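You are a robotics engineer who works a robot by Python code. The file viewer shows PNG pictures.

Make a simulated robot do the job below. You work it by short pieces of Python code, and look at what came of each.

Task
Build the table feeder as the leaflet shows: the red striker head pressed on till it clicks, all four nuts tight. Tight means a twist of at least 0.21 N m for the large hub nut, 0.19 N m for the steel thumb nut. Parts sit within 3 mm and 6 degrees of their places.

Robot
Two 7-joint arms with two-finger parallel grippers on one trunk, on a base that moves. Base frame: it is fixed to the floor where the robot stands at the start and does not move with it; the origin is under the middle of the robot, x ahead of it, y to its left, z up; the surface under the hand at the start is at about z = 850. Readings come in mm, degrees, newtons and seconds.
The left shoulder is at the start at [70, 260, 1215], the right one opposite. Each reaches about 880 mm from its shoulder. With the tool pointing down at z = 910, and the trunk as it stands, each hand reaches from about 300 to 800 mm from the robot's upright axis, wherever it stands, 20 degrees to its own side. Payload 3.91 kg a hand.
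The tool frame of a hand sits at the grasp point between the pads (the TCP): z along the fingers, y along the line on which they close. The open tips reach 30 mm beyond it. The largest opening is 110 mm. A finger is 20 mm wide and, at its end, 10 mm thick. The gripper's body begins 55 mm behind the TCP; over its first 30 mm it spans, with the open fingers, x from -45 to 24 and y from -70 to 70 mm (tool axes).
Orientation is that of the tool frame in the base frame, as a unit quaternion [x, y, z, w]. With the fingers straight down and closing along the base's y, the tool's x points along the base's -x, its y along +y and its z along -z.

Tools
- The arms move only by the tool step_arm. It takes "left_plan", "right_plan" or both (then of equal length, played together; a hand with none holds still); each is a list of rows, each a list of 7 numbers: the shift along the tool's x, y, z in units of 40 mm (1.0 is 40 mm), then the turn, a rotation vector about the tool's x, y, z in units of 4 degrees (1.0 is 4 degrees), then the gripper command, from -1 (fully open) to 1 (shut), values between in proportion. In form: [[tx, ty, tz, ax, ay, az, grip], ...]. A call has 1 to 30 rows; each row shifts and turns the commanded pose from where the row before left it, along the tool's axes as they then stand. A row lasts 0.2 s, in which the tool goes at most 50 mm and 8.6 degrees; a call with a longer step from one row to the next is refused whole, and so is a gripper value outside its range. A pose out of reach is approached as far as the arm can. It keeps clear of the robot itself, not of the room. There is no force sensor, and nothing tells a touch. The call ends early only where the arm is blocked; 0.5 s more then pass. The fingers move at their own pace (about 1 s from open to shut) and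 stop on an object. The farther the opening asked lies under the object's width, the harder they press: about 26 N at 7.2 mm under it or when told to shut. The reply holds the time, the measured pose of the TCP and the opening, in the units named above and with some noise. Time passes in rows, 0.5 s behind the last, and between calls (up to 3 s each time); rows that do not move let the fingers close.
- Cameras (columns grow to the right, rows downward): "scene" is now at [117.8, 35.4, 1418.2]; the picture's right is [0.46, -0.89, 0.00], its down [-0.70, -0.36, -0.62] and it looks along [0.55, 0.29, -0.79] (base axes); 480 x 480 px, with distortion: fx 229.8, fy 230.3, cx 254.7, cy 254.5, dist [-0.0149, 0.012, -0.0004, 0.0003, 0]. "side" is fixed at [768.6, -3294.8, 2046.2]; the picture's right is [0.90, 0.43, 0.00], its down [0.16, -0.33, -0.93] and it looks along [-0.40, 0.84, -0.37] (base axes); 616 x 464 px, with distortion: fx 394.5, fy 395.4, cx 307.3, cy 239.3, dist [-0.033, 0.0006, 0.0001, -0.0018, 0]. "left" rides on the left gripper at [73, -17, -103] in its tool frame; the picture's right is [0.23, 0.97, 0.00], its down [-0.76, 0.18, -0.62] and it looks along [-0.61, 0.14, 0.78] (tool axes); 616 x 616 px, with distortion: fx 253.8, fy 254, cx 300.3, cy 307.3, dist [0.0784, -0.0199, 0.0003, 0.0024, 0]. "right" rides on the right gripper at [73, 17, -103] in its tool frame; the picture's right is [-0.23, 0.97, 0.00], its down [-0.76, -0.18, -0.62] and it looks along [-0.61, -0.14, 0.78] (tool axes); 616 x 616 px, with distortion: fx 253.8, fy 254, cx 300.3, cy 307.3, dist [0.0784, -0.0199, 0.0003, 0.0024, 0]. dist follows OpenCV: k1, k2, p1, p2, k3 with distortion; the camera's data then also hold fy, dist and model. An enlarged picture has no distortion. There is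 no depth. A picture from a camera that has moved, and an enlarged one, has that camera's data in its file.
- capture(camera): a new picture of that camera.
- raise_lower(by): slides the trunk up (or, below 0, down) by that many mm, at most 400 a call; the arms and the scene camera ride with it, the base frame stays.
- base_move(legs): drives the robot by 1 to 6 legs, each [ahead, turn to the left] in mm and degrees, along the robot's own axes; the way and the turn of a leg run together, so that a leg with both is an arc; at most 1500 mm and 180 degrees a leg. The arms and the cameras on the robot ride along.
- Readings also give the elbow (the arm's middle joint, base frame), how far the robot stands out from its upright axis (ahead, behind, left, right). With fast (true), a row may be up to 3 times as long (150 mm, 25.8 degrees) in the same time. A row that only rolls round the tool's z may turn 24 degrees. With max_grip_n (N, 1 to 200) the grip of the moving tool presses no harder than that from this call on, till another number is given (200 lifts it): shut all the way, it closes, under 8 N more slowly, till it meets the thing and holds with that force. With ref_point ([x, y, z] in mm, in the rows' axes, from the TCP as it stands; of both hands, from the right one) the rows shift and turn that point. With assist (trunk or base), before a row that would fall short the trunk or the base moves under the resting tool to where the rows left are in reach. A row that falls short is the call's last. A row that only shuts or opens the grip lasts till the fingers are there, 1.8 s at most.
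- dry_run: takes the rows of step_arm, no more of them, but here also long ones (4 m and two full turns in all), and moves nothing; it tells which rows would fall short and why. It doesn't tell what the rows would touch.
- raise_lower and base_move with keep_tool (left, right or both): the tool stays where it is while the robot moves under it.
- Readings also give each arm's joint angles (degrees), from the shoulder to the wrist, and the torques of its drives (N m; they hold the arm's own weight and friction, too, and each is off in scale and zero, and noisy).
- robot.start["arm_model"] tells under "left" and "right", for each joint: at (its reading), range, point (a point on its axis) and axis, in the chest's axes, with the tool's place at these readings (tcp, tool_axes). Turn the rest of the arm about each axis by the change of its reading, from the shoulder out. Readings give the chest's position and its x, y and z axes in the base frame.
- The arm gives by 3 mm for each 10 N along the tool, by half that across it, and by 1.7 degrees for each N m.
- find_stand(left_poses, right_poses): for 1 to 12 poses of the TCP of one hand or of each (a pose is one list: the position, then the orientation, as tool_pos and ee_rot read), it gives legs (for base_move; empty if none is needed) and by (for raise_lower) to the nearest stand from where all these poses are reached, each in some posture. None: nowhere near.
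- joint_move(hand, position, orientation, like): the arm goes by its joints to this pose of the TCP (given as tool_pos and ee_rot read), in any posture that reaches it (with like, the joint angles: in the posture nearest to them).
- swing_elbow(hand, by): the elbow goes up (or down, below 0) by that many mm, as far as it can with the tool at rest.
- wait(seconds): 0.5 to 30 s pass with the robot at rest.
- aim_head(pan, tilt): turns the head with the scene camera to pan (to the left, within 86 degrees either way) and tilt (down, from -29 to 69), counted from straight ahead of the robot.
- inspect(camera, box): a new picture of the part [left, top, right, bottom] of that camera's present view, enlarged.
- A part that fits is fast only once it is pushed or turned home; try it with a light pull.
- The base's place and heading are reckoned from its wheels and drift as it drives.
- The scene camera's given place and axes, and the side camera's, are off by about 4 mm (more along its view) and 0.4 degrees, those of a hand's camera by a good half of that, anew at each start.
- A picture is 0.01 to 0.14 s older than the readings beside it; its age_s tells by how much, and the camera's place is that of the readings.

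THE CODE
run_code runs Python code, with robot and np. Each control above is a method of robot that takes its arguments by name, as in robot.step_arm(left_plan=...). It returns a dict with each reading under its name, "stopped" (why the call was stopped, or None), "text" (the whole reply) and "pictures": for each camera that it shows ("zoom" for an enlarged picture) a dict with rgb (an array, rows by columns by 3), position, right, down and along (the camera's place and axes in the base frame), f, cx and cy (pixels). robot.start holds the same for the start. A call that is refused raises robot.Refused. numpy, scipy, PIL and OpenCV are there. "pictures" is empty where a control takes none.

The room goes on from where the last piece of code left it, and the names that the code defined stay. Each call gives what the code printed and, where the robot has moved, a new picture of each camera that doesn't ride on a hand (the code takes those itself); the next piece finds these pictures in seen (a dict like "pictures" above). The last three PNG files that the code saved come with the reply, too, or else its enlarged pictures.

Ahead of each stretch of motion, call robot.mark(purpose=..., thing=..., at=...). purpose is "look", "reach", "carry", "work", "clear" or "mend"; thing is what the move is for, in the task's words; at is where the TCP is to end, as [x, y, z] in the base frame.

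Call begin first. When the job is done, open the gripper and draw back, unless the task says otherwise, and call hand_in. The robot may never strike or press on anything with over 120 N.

Request:
begin()

```text
The code runs in /workdir/runs/start0.
time_s: 0.0
left_tool_pos: [404.3, 518.8, 1135.0]
left_ee_rot: [0.0, 1.0, 0.0, 0.001]
left_width: 110.1
left_joint angles: [-14.8, 129.8, 10.8, 109.3, -68.3, 33.1, 125.0]
left_joint torques: [11.42, 13.84, 5.67, -3.19, -0.1, 0.06, -0.08]
left_elbow: [163.4, 548.8, 1445.5]
right_tool_pos: [453.9, 53.1, 1236.3]
right_ee_rot: [0.0, 1.0, 0.0, 0.0]
right_width: 109.8
right_joint angles: [145.2, -10.2, -117.1, 83.2, -56.6, 58.1, -172.2]
right_joint torques: [17.27, 10.95, 4.34, -5.93, -0.06, -0.04, 0.0]
right_elbow: [293.0, -163.0, 1508.0]
trunk travel left (down, up): [-725.0, 215.0]
robot x, y, heading: [-0.8, -0.7, -0.1]
stands out: [500.0, 284.0, 629.0, 326.0]
chest position: [0.4, 1.0, 1214.6]
chest axes: [[1.0, 0.0, -0.0001], [0.0, 1.0, -0.0003], [0.0001, 0.0003, 1.0]]
head pan, tilt: [27.4, 51.7]
at 0 s; pictures: scene, side
```

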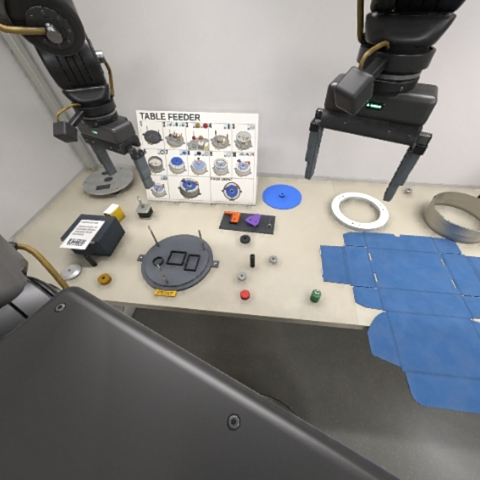

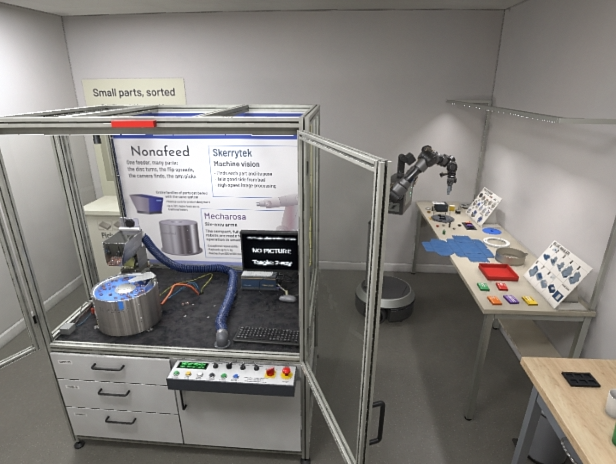

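```python
from PIL import Image
import cv2, json
def save(p,name):
    Image.fromarray(p['rgb'] if isinstance(p,dict) else p).save(name)
r=robot.inspect(camera='scene',box=[130,100,270,215]); save(r['pictures']['zoom'],'a.png')
print(r['text'])
print(r['pictures']['zoom'].keys(), r['pictures']['zoom']['rgb'].shape)
print(robot.start.keys())
print(robot.start['arm_model'])
r=robot.capture(camera='left'); save(r['pictures']['left'],'b.png')
r=robot.capture(camera='right'); save(r['pictures']['right'],'c.png')
```

```text
3.41 times; it has an f, cx and cy of its own
dict_keys(['position', 'right', 'down', 'along', 'f', 'cx', 'cy', 'age_s', 'rgb']) (480, 480, 3)
dict_keys(['stopped', 'text', 'time_s', 'left_tool_pos', 'left_ee_rot', 'left_width', 'left_joint angles', 'left_joint torques', 'left_elbow', 'right_tool_pos', 'right_ee_rot', 'right_width', 'right_joint angles', 'right_joint torques', 'right_elbow', 'trunk travel left (down, up)', 'robot x, y, heading', 'stands out', 'chest position', 'chest axes', 'head pan, tilt', 'pictures', 'arm_model'])
{'left': {'at': [-14.79, 129.75, 10.8, 109.33, -68.28, 33.13, 125.03], 'range': [[-66.0, 170.0], [-23.0, 147.0], [-147.0, 147.0], [2.0, 144.0], [-84.0, 84.0], [-115.0, 115.0], [-172.0, 172.0]], 'point': [[69.8, 187.5, 0.1], [69.8, 259.8, 0.2], [88.4, 347.1, 70.4], [162.2, 547.0, 230.7], [380.6, 482.9, 175.8], [404.9, 517.6, 110.9], [404.9, 517.7, 55.9]], 'axis': [[0.0, -1.0, -0.0003], [0.9669, 0.0001, -0.2552], [-0.1632, -0.7686, -0.6185], [-0.0115, 0.6284, -0.7778], [-0.4806, -0.6856, -0.5468], [-0.8189, 0.574, 0.0001], [-0.0001, -0.0002, 1.0]], 'slides': [False, False, False, False, False, False, False], 'tcp': [404.9, 517.7, -79.1], 'tool_axes': [[-1.0, 0.0, -0.0001], [0.0, 1.0, 0.0002], [0.0001, 0.0002, -1.0]]}, 'right':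 {'at': [145.21, -10.23, -117.13, 83.17, -56.58, 58.09, -172.16], 'range': [[-66.0, 170.0], [-23.0, 147.0], [-147.0, 147.0], [2.0, 144.0], [-84.0, 84.0], [-115.0, 115.0], [-172.0, 172.0]], 'point': [[69.8, -188.1, 0.0], [69.8, -260.5, 0.0], [133.6, -240.3, 91.8], [291.1, -166.2, 293.8], [388.3, 42.7, 252.7], [453.5, 51.7, 211.7], [453.6, 51.8, 156.7]], 'axis': [[0.0, -1.0, -0.0003], [0.8213, 0.0002, -0.5704], [0.5614, 0.1773, 0.8084], [-0.7772, 0.4487, 0.4413], [0.5236, 0.0719, 0.849], [-0.1366, 0.9906, 0.0004], [0.0001, 0.0004, -1.0]], 'slides': [False, False, False, False, False, False, False], 'tcp': [453.6, 51.8, 21.7], 'tool_axes': [[-1.0, -0.0002, -0.0001], [-0.0002, 1.0, 0.0004], [0.0001, 0.0004, -1.0]]}}
at 0 s; pictures: a.png, b.png, c.png
```

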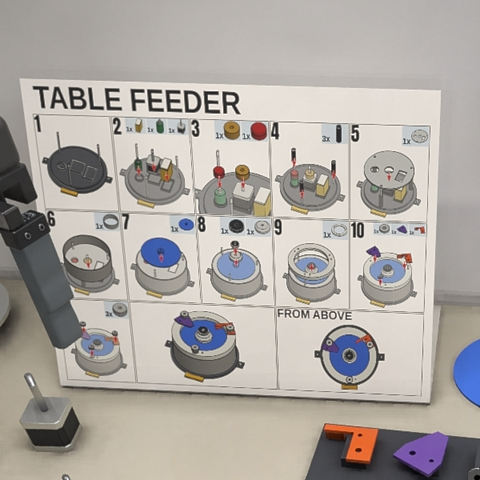

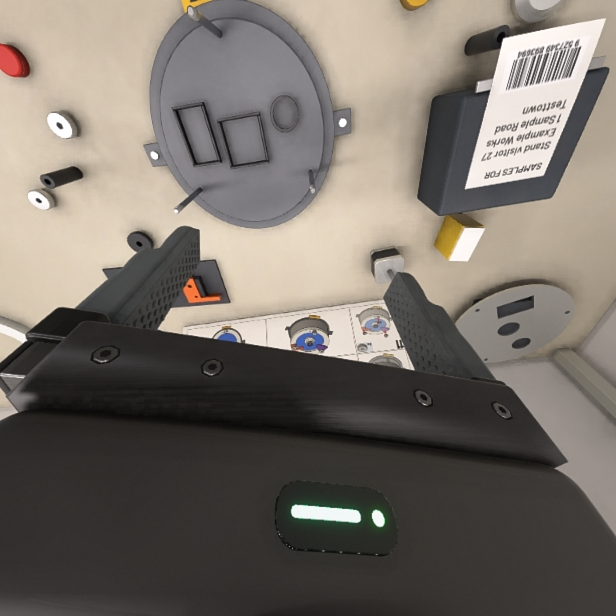

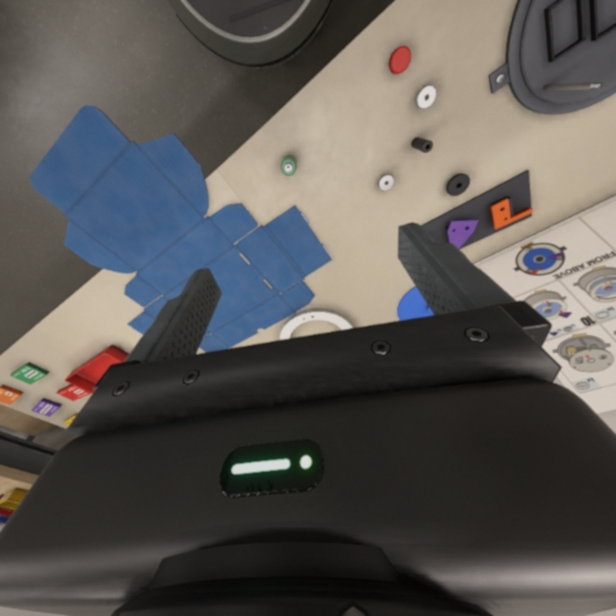

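```python
def zoom(cam,box):
    return robot.inspect(camera=cam,box=box)['pictures']['zoom']
def tile(ims,cols,name,scale=1):
    ims=[i['rgb'] if isinstance(i,dict) else i for i in ims]
    h=max(i.shape[0] for i in ims); w=max(i.shape[1] for i in ims)
    rows=(len(ims)+cols-1)//cols
    out=np.zeros((rows*h,cols*w,3),np.uint8)
    for k,i in enumerate(ims):
        out[(k//cols)*h:(k//cols)*h+i.shape[0],(k%cols)*w:(k%cols)*w+i.shape[1]]=i
    if scale!=1: out=cv2.resize(out,None,fx=scale,fy=scale,interpolation=cv2.INTER_CUBIC)
    Image.fromarray(out).save(name)
ims=[zoom('scene',b) for b in [[135,118,185,168],[175,118,225,168],[212,118,262,168]]]
tile(ims,3,'a.png')
ims=[zoom('scene',b) for b in [[138,145,188,195],[175,145,225,195],[212,145,262,195]]]
tile(ims,3,'b.png')
ims=[zoom('scene',b) for b in [[140,168,180,208],[170,168,210,208],[212,168,252,208]]]
tile(ims,3,'c.png')
print(ims[0]['f'])
```

```text
2736.0
at 0 s; pictures: a.png, b.png, c.png
```

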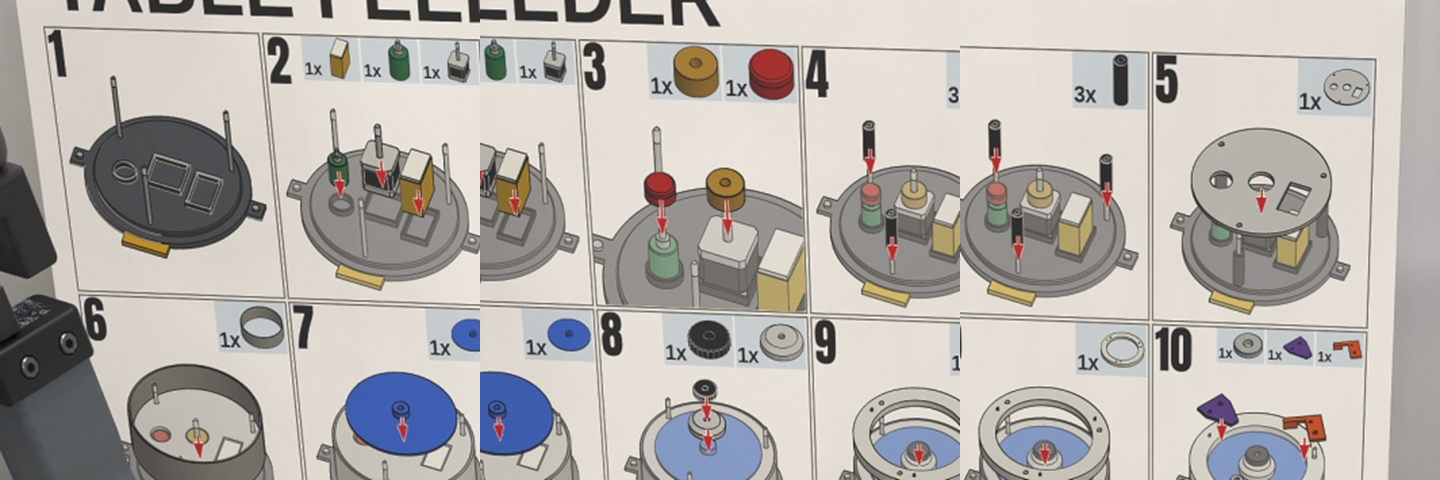

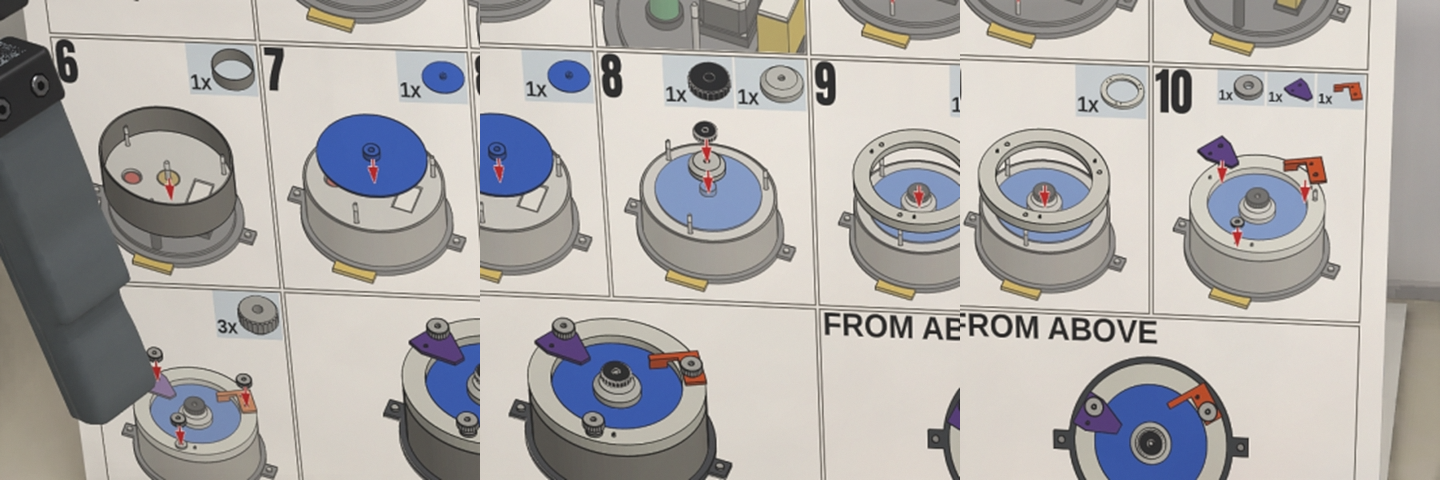

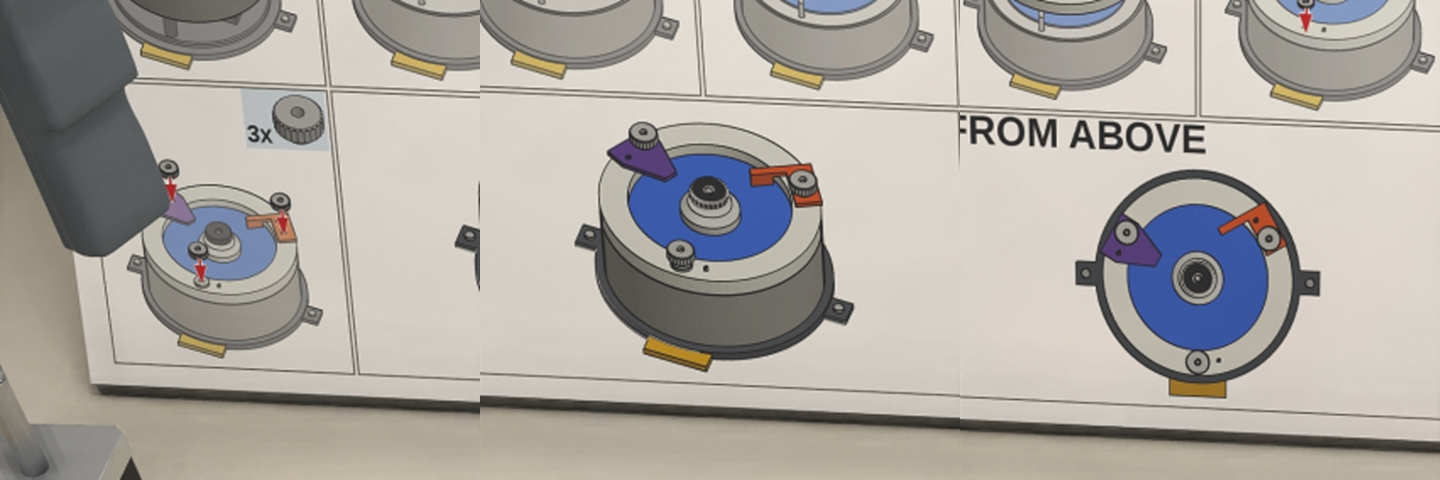

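```python
ims=[zoom('scene',b) for b in [[50,220,130,300],[135,220,215,300],[210,200,290,280]]]
tile(ims,3,'a.png')
ims=[zoom('scene',b) for b in [[70,150,160,240],[225,235,330,340],[250,160,400,310]]]
tile(ims,3,'b.png')
ims=[zoom('scene',b) for b in [[380,160,480,260],[320,170,400,250],[0,180,100,280]]]
tile(ims,3,'c.png')
```

```text
at 0 s; pictures: a.png, b.png, c.png
```

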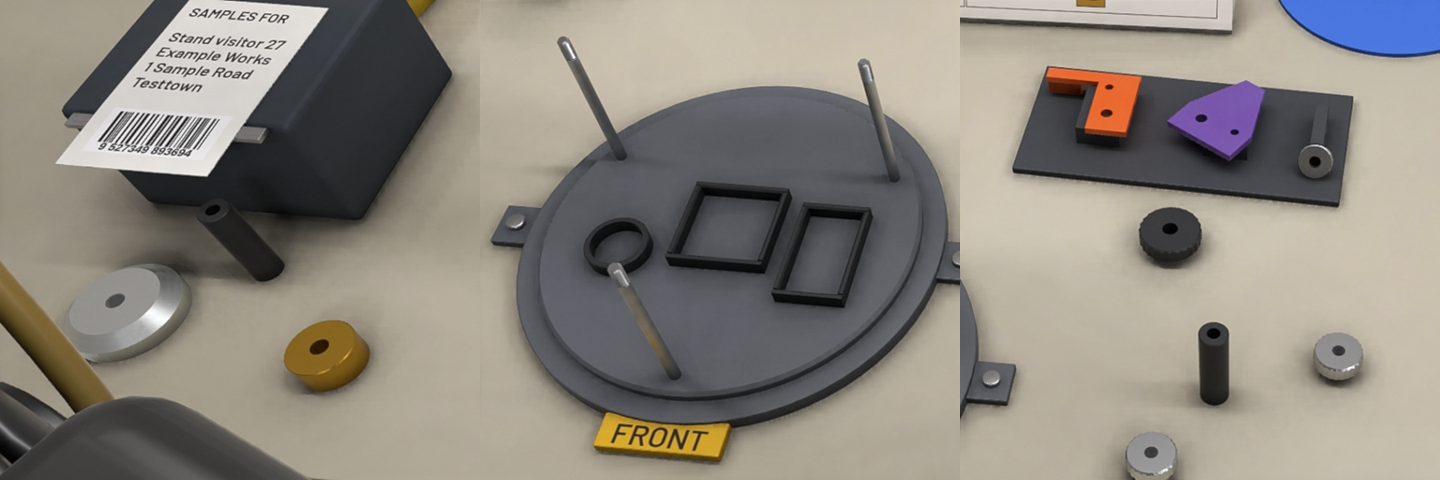

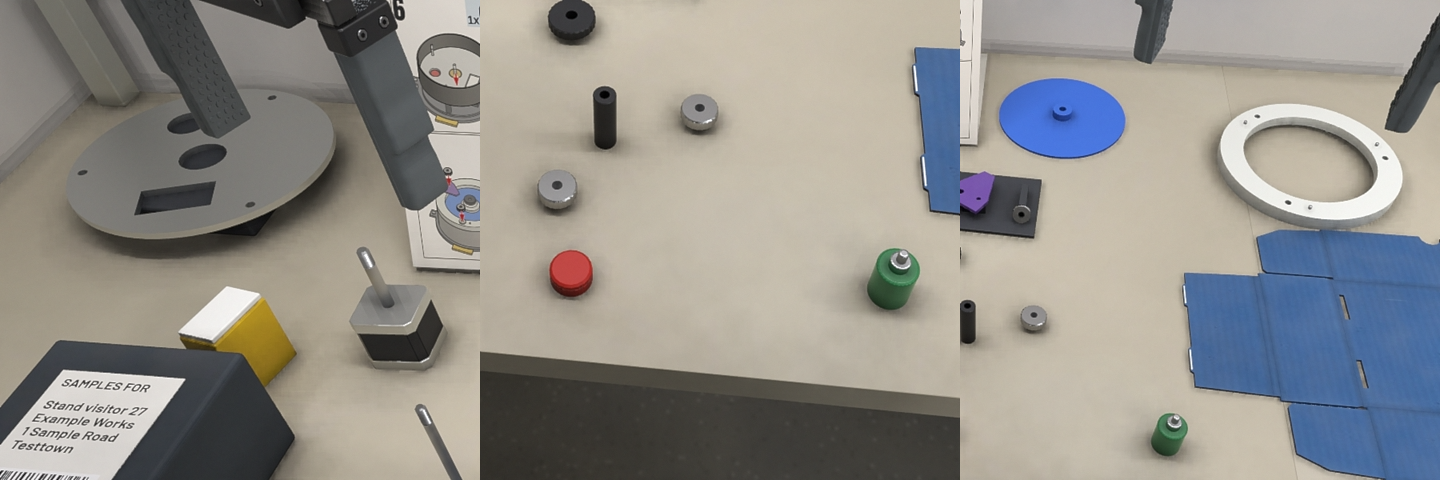

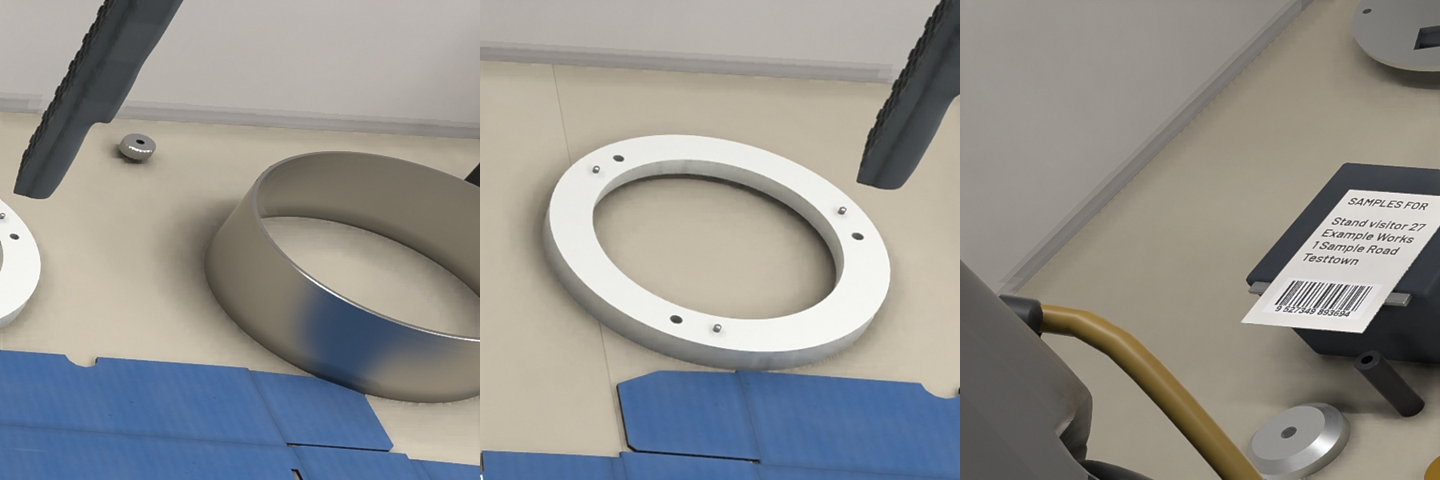

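```python
ims=[zoom('side',b) for b in [[410,180,510,280],[460,220,560,320]]]
tile(ims,2,'a.png')
ims=[zoom('left',b) for b in [[130,0,370,240],[370,0,616,246]]]
tile(ims,2,'b.png')
ims=[zoom('left',b) for b in [[350,180,600,430],[0,20,250,320]]]
tile(ims,2,'c.png')
print(ims[0]['rgb'].shape)
```

```text
(616, 616, 3)
at 0 s; pictures: a.png, b.png, c.png
```

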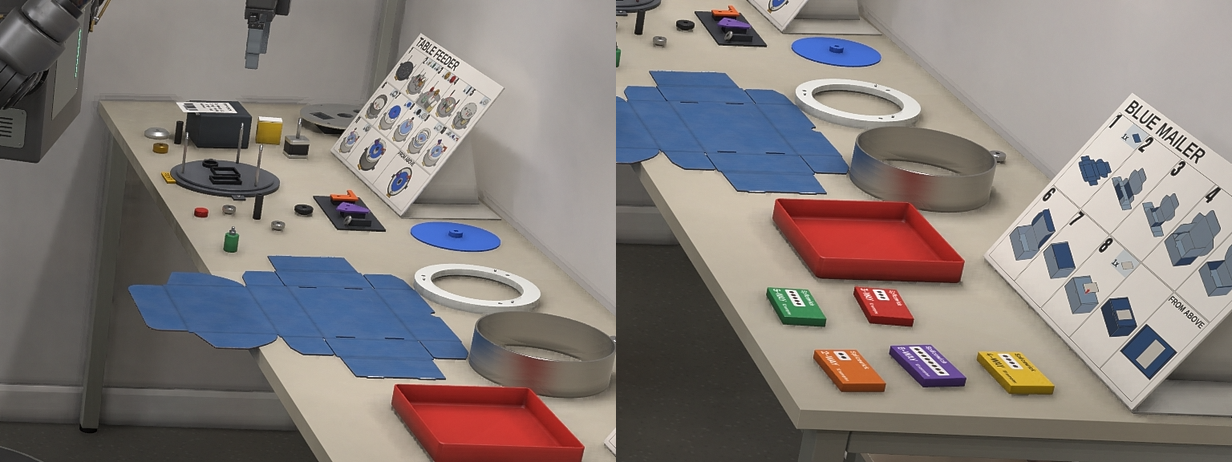

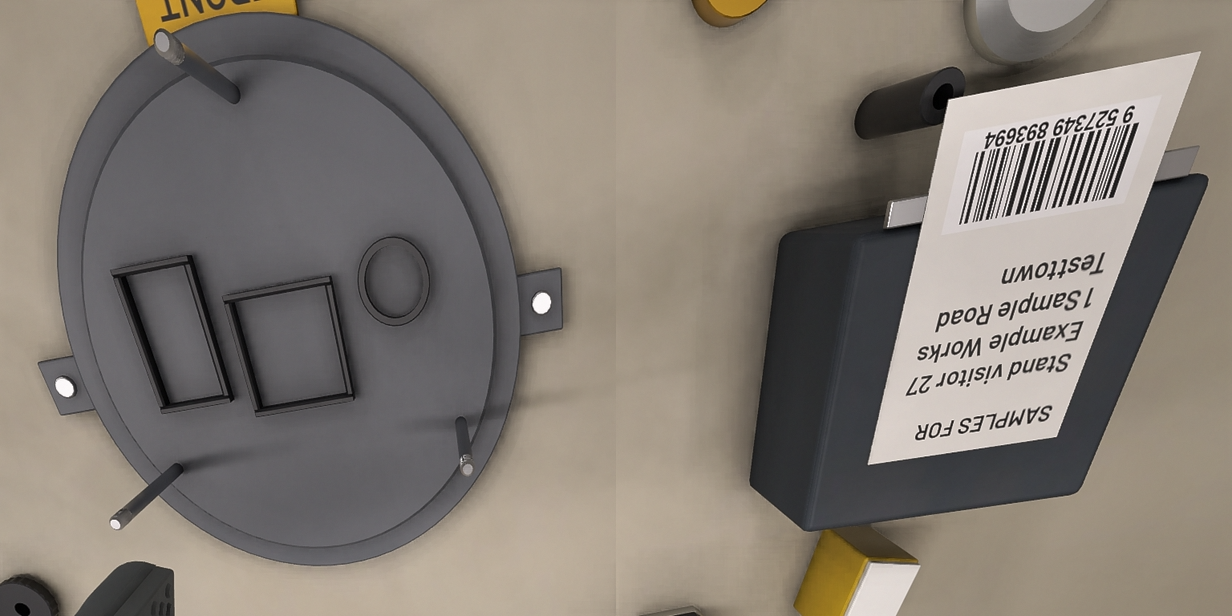

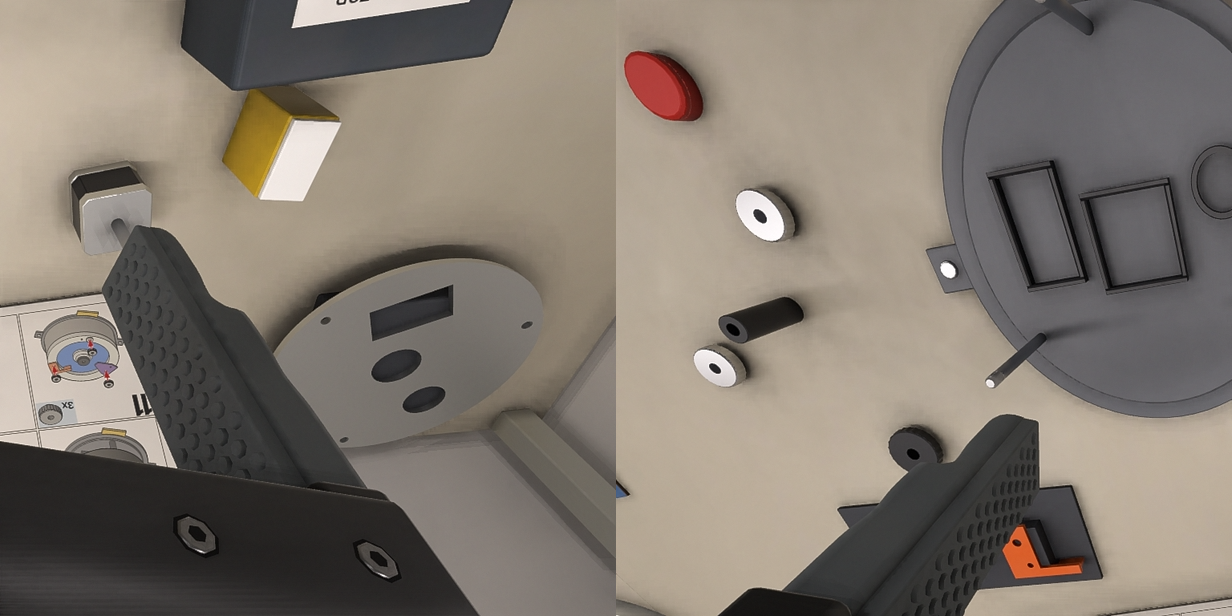

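```python
ims=[zoom('side',b) for b in [[425,190,475,228],[455,190,505,228],[435,212,485,250],[470,225,530,270]]]
tile(ims,2,'a.png')
ims=[zoom('right',b) for b in [[420,150,550,280],[260,30,460,230]]]
tile(ims,2,'b.png')
ims=[zoom('scene',b) for b in [[215,200,280,245],[120,170,180,230],[280,160,360,240]]]
tile(ims,3,'c.png')
```

```text
at 0 s; pictures: a.png, b.png, c.png
```

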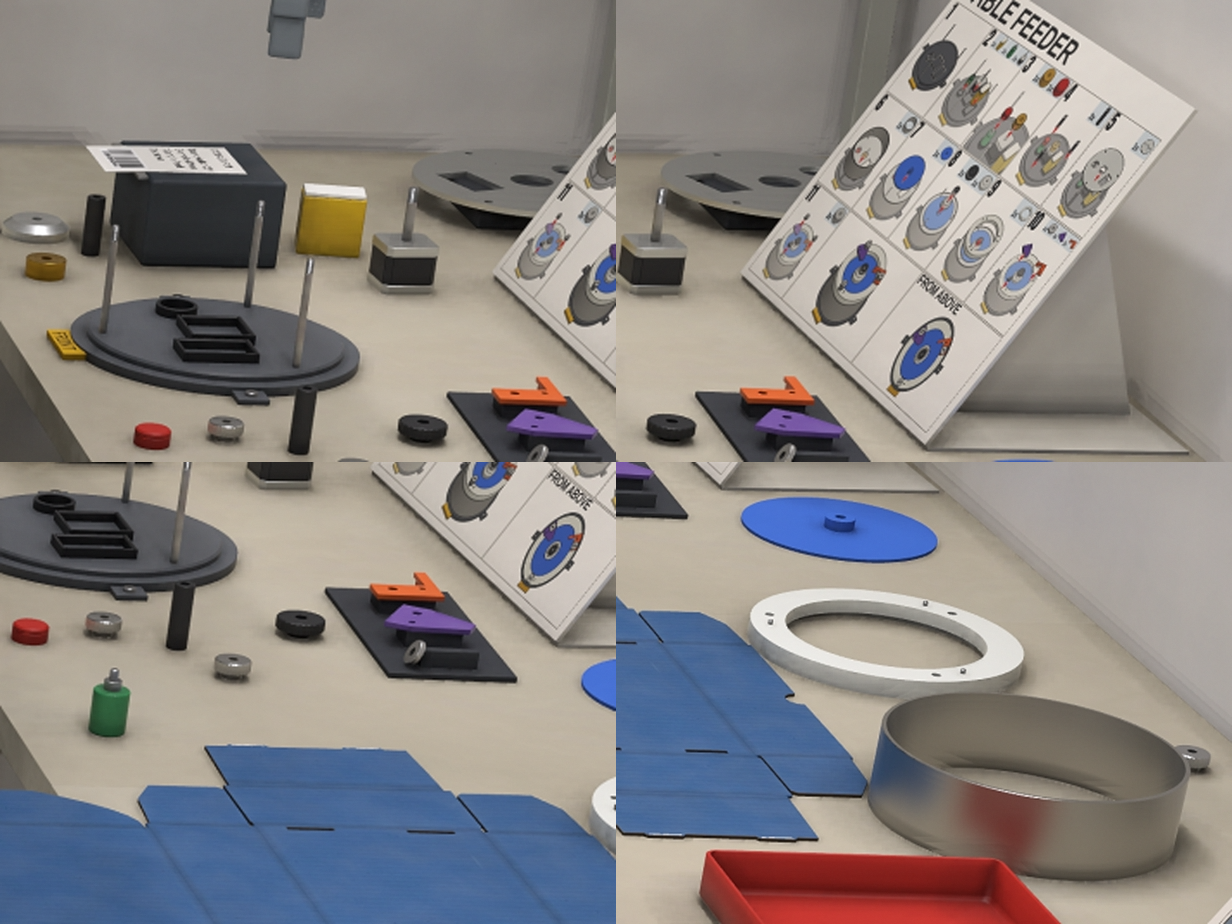

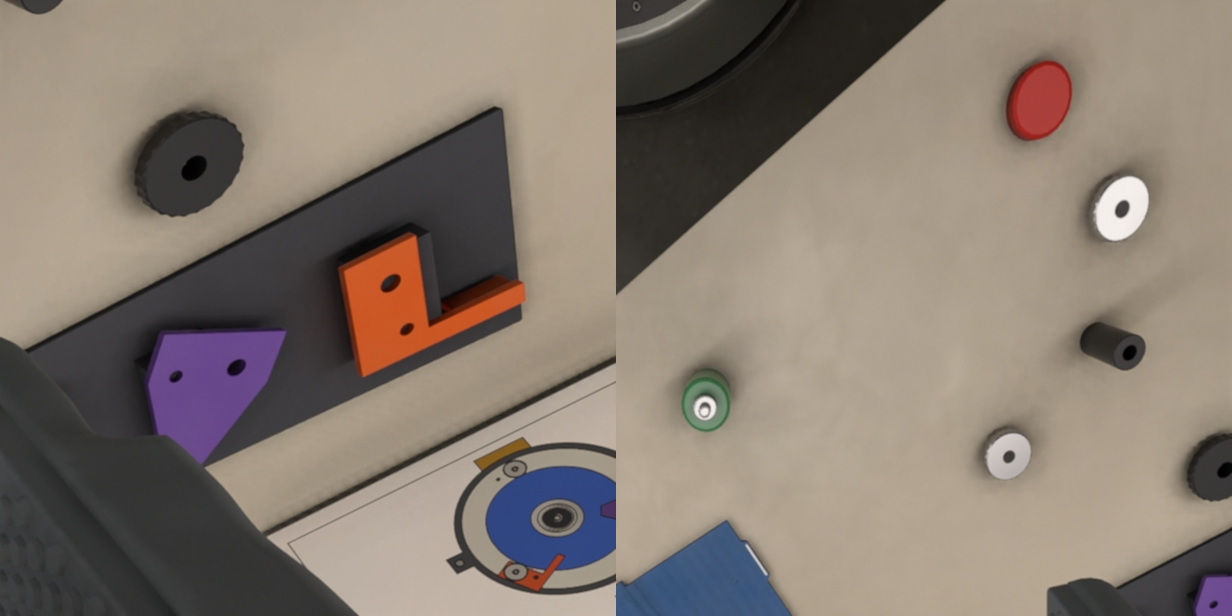

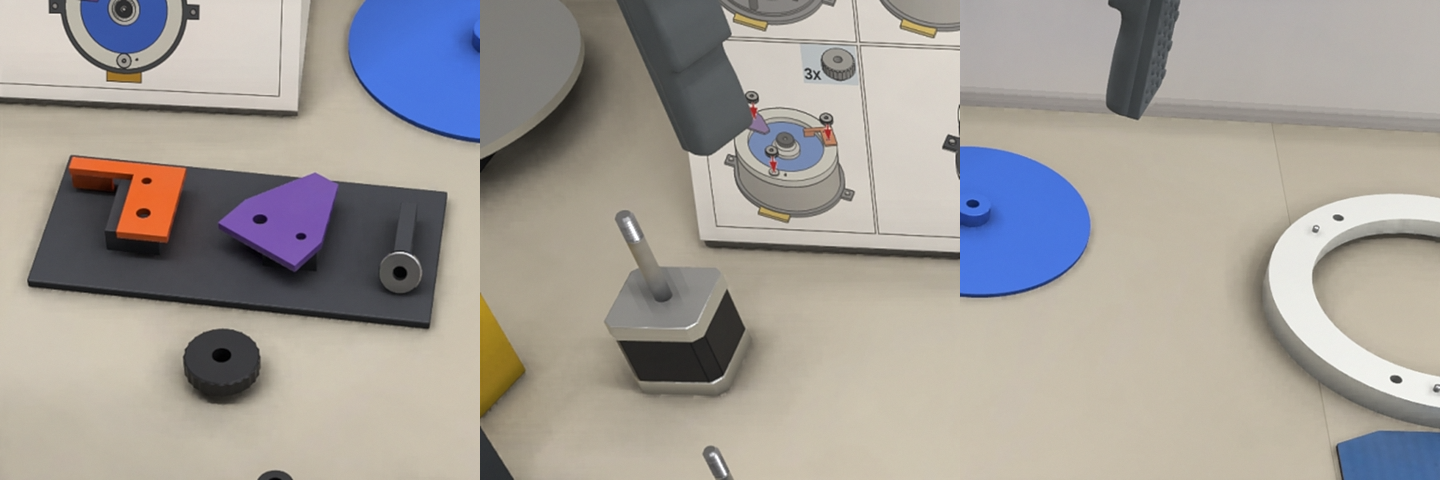

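```python
from scipy.spatial.transform import Rotation as Rot
from scipy.optimize import least_squares
np.set_printoptions(precision=2,suppress=True,linewidth=160)
def camR(p): 
    R=np.array([p['right'],p['down'],p['along']],float)
    u,s,vt=np.linalg.svd(R); return u@vt
def Kof(p): return np.array([[p['f'],0,p['cx']],[0,p.get('fy',p['f']),p['cy']],[0,0,1.]])
def Dof(p): return np.array(p.get('dist',[0,0,0,0,0]) if p.get('dist',None) is not None else [0,0,0,0,0],float)
def proj(p,X):
    X=np.atleast_2d(np.array(X,float)); c=(X-np.array(p['position']))@camR(p).T
    x=c[:,0]/c[:,2]; y=c[:,1]/c[:,2]; k1,k2,p1,p2,k3=Dof(p); r2=x*x+y*y
    d=1+k1*r2+k2*r2**2+k3*r2**3
    xd=x*d+2*p1*x*y+p2*(r2+2*x*x); yd=y*d+p1*(r2+2*y*y)+2*p2*x*y
    K=Kof(p); uv=np.c_[K[0,0]*xd+K[0,2],K[1,1]*yd+K[1,2]]
    uv[(c[:,2]<=0)]=-1e4
    if np.any(Dof(p)): uv[r2>3.2]=-1e4
    return uv
def rays(p,uv):
    uv=np.atleast_2d(np.array(uv,float))
    n=cv2.undistortPointsIter(uv.reshape(-1,1,2),Kof(p),Dof(p),None,None,(3,50,1e-9)).reshape(-1,2)
    d=np.c_[n,np.ones(len(n))]@camR(p); return d/np.linalg.norm(d,axis=1)[:,None]
def onz(p,uv,z):
    d=rays(p,uv); o=np.array(p['position'],float); t=(z-o[2])/d[:,2]; return o+d*t[:,None]
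def tri(obs):
    A=np.zeros((3,3)); b=np.zeros(3)
    for p,uv in obs:
        d=rays(p,uv)[0]; M=np.eye(3)-np.outer(d,d); A+=M; b+=M@np.array(p['position'])
    X=np.linalg.solve(A,b)
    return X,[float(np.linalg.norm(np.cross(rays(p,uv)[0],X-np.array(p['position'])))) for p,uv in obs]
sc=robot.capture(camera='scene')['pictures']['scene']
print({k:v for k,v in sc.items() if k!='rgb'})
lc=robot.capture(camera='left')['pictures']['left']; rc=robot.capture(camera='right')['pictures']['right']
print({k:v for k,v in lc.items() if k!='rgb'})
z=zoom('left',[130,0,370,240]); print({k:v for k,v in z.items() if k!='rgb'})
for n,uv in dict(base=[176,262],edge1=[100,304],edge2=[360,326],wall1=[260,176],wall2=[470,187],motor=[145,215],yel=[115,218],deck=[108,185],sol=[315,299],red=[245,296],disc=[282,197],ring=[360,211],shell=[458,225],nut3=[408,192],cone=[71,273],gold=[104,281]).items():
    print(n,onz(sc,uv,850)[0])
```

```text
{'position': array([ 117.8,   35.4, 1418.2]), 'right': array([ 0.46, -0.89,  0.  ]), 'down': array([-0.7 , -0.36, -0.62]), 'along': array([ 0.55,  0.29, -0.79]), 'f': 229.8, 'cx': 254.7, 'cy': 254.5, 'fy': 230.3, 'dist': array([-0.01,  0.01, -0.  ,  0.  ,  0.  ]), 'model': 'radial', 'age_s': 0.071}
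{'position': array([ 331.3,  500.9, 1239. ]), 'right': array([-0.23,  0.97, -0.  ]), 'down': array([0.76, 0.18, 0.62]), 'along': array([ 0.61,  0.14, -0.78]), 'f': 253.8, 'cx': 300.3, 'cy': 307.3, 'fy': 254.0, 'dist': array([ 0.08, -0.02,  0.  ,  0.  ,  0.  ]), 'model': 'radial', 'age_s': 0.074}
{'position': array([ 331.3,  500.9, 1239. ]), 'right': array([-0.23,  0.97, -0.  ]), 'down': array([0.76, 0.18, 0.62]), 'along': array([ 0.61,  0.14, -0.78]), 'f': 667.2, 'cx': 435.1, 'cy': 771.4, 'age_s': 0.074}
base [378. 443. 850.]
edge1 [171.75 534.56 850.  ]
edge2 [ 433.96 -101.53  850.  ]
wall1 [908.01 419.63 850.  ]
wall2 [1235.3  -380.93  850.  ]
motor [493.55 681.96 850.  ]
yel [431.51 767.18 850.  ]
deck [560.16 951.84 850.  ]
sol [454.22  24.   850.  ]
red [374.1  198.43 850.  ]
disc [819.45 278.7  850.  ]
ring [877.6  -10.64 850.  ]
shell [ 961.61 -332.09  850.  ]
nut3 [1083.51 -158.8   850.  ]
cone [201.46 694.48 850.  ]
gold [227.47 584.45 850.  ]
at 0 s; pictures: 041_zoom.png
```

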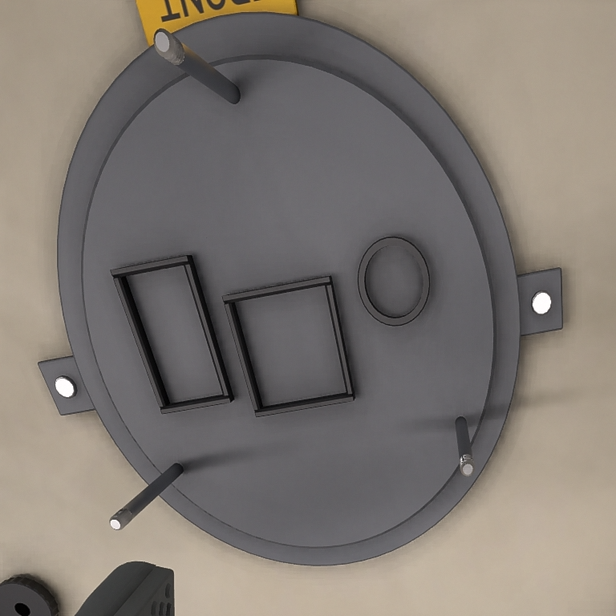

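```python
np.set_printoptions(precision=3,suppress=True,linewidth=160)
print(sc['right'],sc['down'],sc['along'],sc['dist'],lc['right'],lc['dist'])
def ortho(p,c,z,half,res,ang=0):
    # picture up = +x rotated by ang, picture right = -y rotated by ang
    hx,hy=(half,half) if np.isscalar(half) else half
    u=np.arange(-hx,hx,res); v=np.arange(-hy,hy,res); U,V=np.meshgrid(u,v)
    a=np.radians(ang); f=np.array([np.cos(a),np.sin(a)]); r=np.array([np.sin(a),-np.cos(a)])
    P=np.array(c[:2])+U[...,None]*r-V[...,None]*f
    X=np.dstack([P,np.full(U.shape,z)]).reshape(-1,3)
    uv=proj(p,X).reshape(U.shape+(2,)).astype(np.float32)
    return cv2.remap(p['rgb'],uv[...,0],uv[...,1],cv2.INTER_CUBIC)
zs=zoom('scene',[0,100,480,420])
im=ortho(sc,[600,300],850,(900,450),1.2,22.4); save(im,'a.png')
im=ortho(lc,[450,520],850,(500,350),0.7,22.4); save(im,'b.png')
im=ortho(rc,[550,100],850,(500,350),0.7,22.4); save(im,'c.png')
```

```text
[ 0.461 -0.888  0.   ] [-0.697 -0.362 -0.619] [ 0.55   0.285 -0.785] [-0.015  0.012 -0.     0.     0.   ] [-0.227  0.974 -0.   ] [ 0.078 -0.02   0.     0.002  0.   ]
at 0 s; pictures: a.png, b.png, c.png
```

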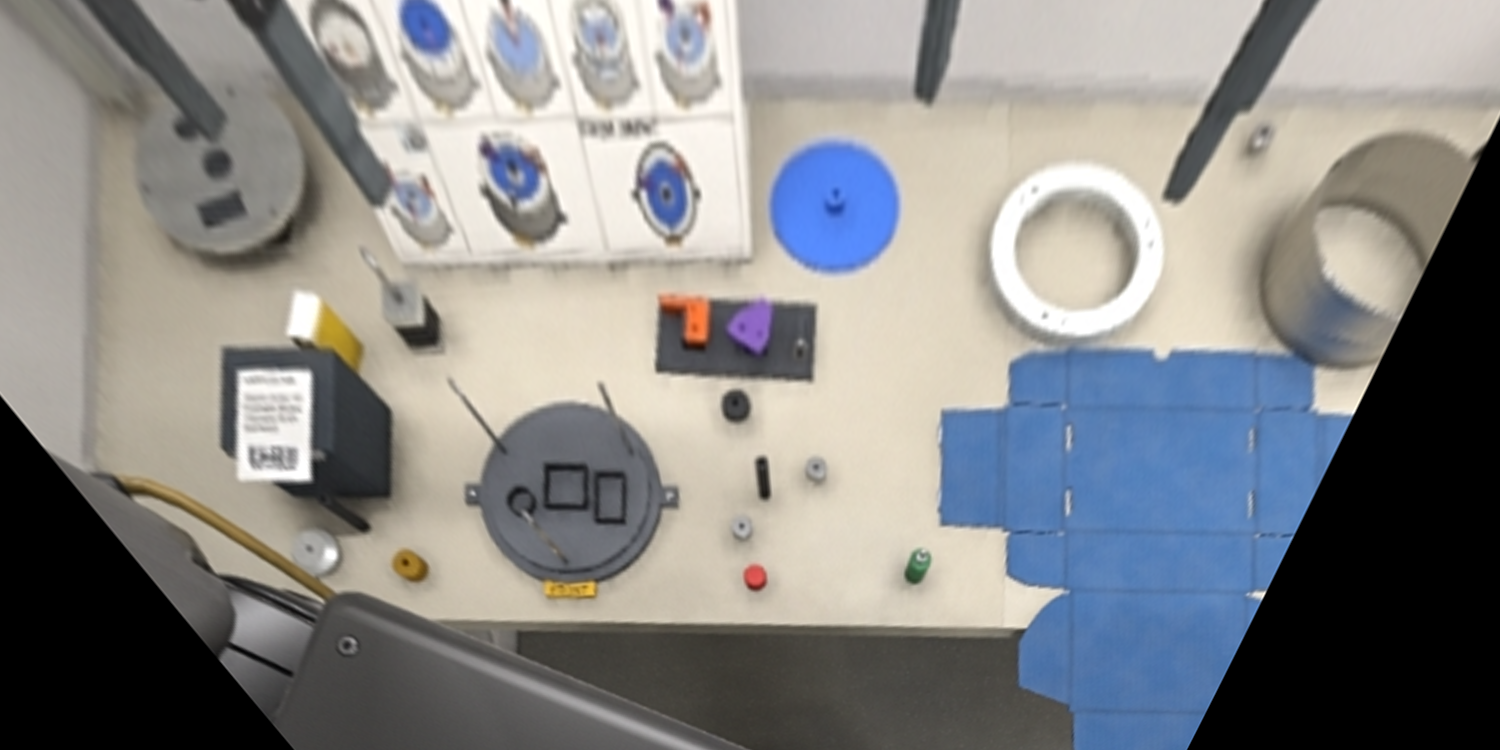

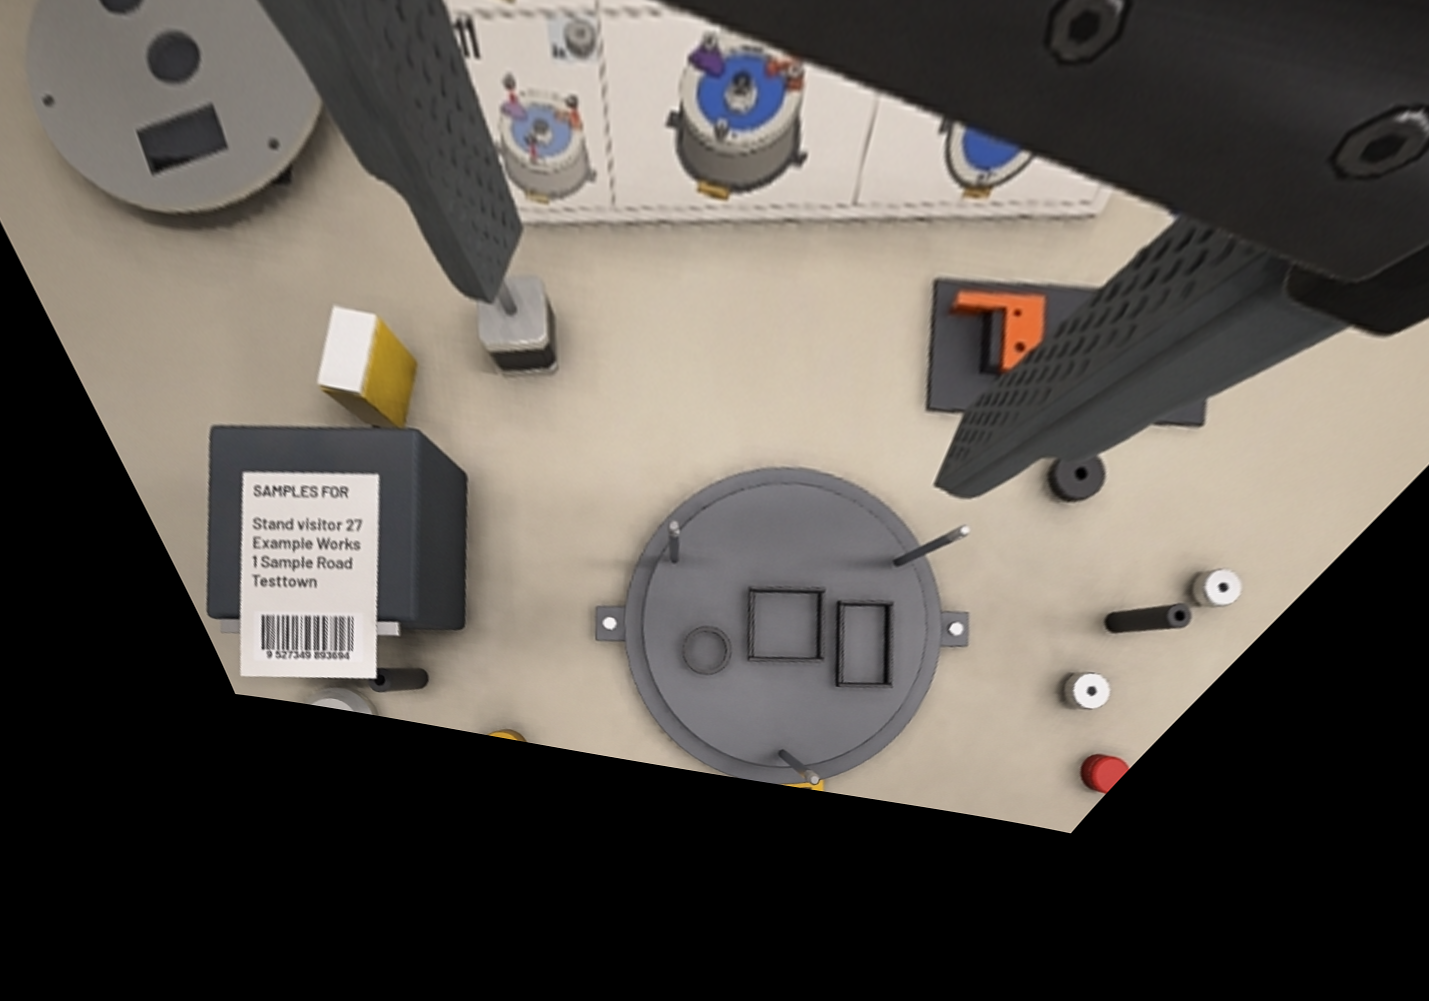

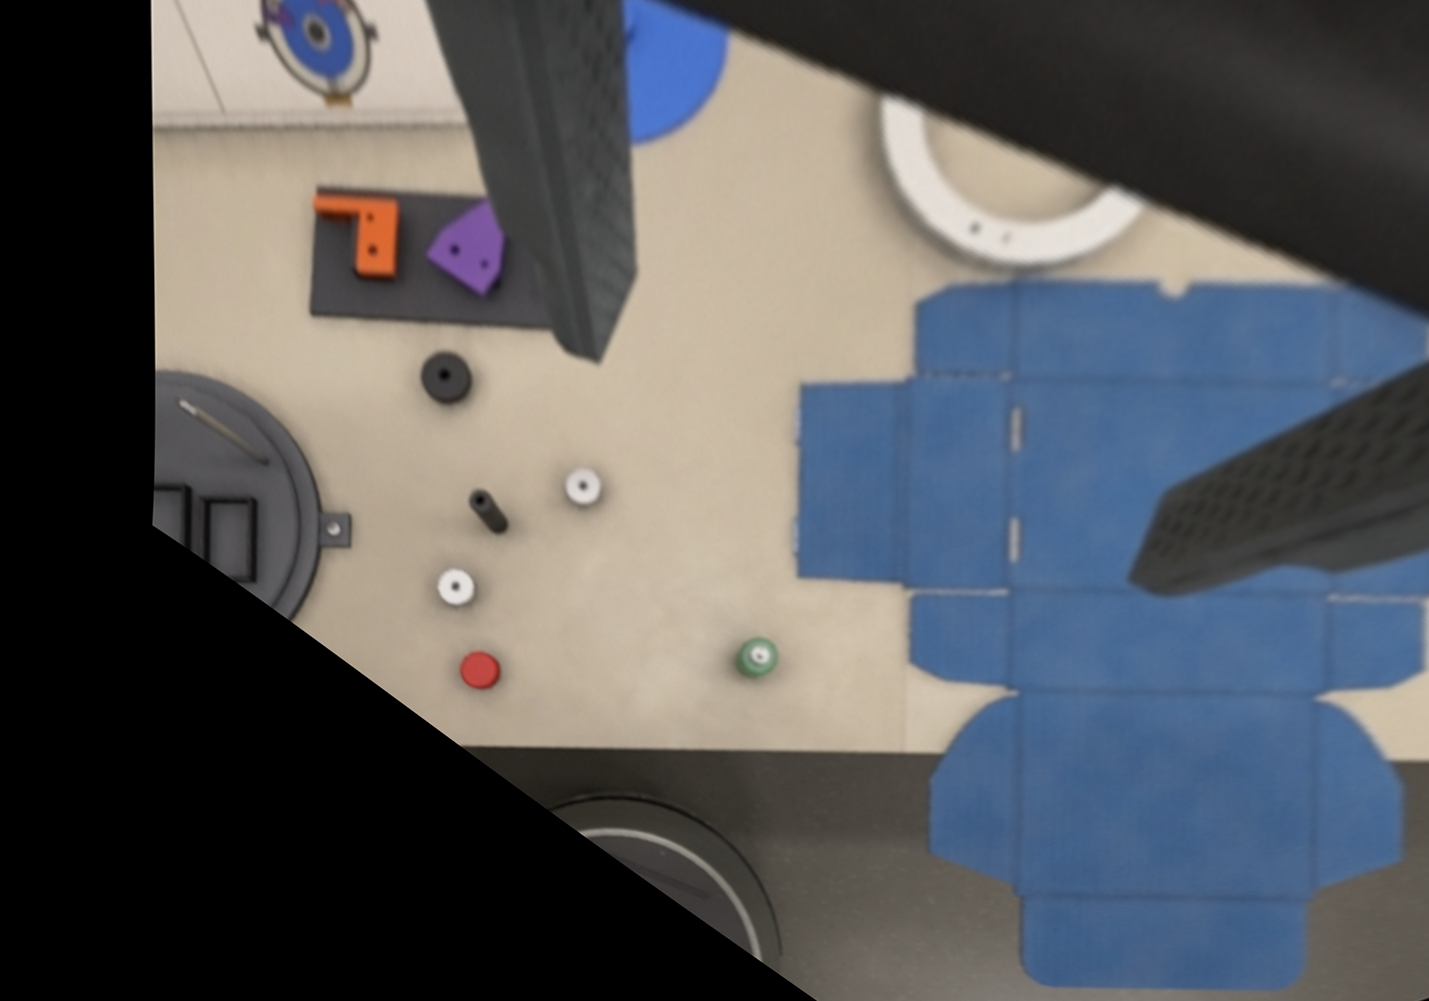

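```python
S0={}
for n,b in dict(base=[135,220,215,300],left=[50,220,130,300],mid=[210,200,290,280],mid2=[230,245,330,320],back=[80,160,160,240],disc=[245,160,325,240],ring=[320,170,400,250],shell=[400,170,480,250]).items(): S0[n]=zoom('scene',b)
L0={}
for n,b in dict(base=[130,0,370,240],pr=[370,0,616,246],back=[350,180,600,430],mid=[0,20,250,320]).items(): L0[n]=zoom('left',b)
R0={}
for n,b in dict(tray=[420,150,550,280],mid=[260,30,460,230],base=[470,0,616,146]).items(): R0[n]=zoom('right',b)
robot.mark(purpose='look',thing='third black spacer',at=[453.9,53.1,1236.3])
r=robot.aim_head(pan=-15,tilt=42)
print(r['text'])
s1=robot.capture(camera='scene')['pictures']['scene']
save(ortho(s1,[900,-300],850,(500,400),1,21.6),'a.png')
uv=proj(s1,[1000,-400,860])[0]; print(uv)
z=zoom('scene',[uv[0]-70,uv[1]-70,uv[0]+70,uv[1]+70]); save(z,'b.png')
```

```text
time_s: 1.5
left_tool_pos: [404.3, 518.8, 1135.0]
left_ee_rot: [0.0, 1.0, 0.0, 0.001]
left_width: 110.1
left_joint angles: [-14.8, 129.8, 10.8, 109.3, -68.3, 33.1, 125.0]
left_joint torques: [11.32, 14.04, 5.87, -2.99, -0.11, 0.06, -0.1]
left_elbow: [159.7, 544.5, 1443.5]
right_tool_pos: [453.9, 53.1, 1236.3]
right_ee_rot: [0.0, 1.0, 0.0, 0.0]
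right_width: 109.8
right_joint angles: [145.2, -10.2, -117.1, 83.2, -56.6, 58.1, -172.2]
right_joint torques: [17.18, 11.11, 4.22, -6.63, -0.04, -0.02, 0.03]
right_elbow: [293.0, -163.0, 1508.0]
trunk travel left (down, up): [-725.0, 215.0]
robot x, y, heading: [-0.8, -0.7, -0.1]
stands out: [501.0, 284.0, 629.0, 326.0]
chest position: [0.4, 1.0, 1214.6]
chest axes: [[1.0, 0.0, -0.0002], [0.0, 1.0, -0.0003], [0.0002, 0.0003, 1.0]]
head pan, tilt: [-15.1, 42.1]
[284.397 211.201]
at 1 s; pictures: scene, side, a.png, b.png
```

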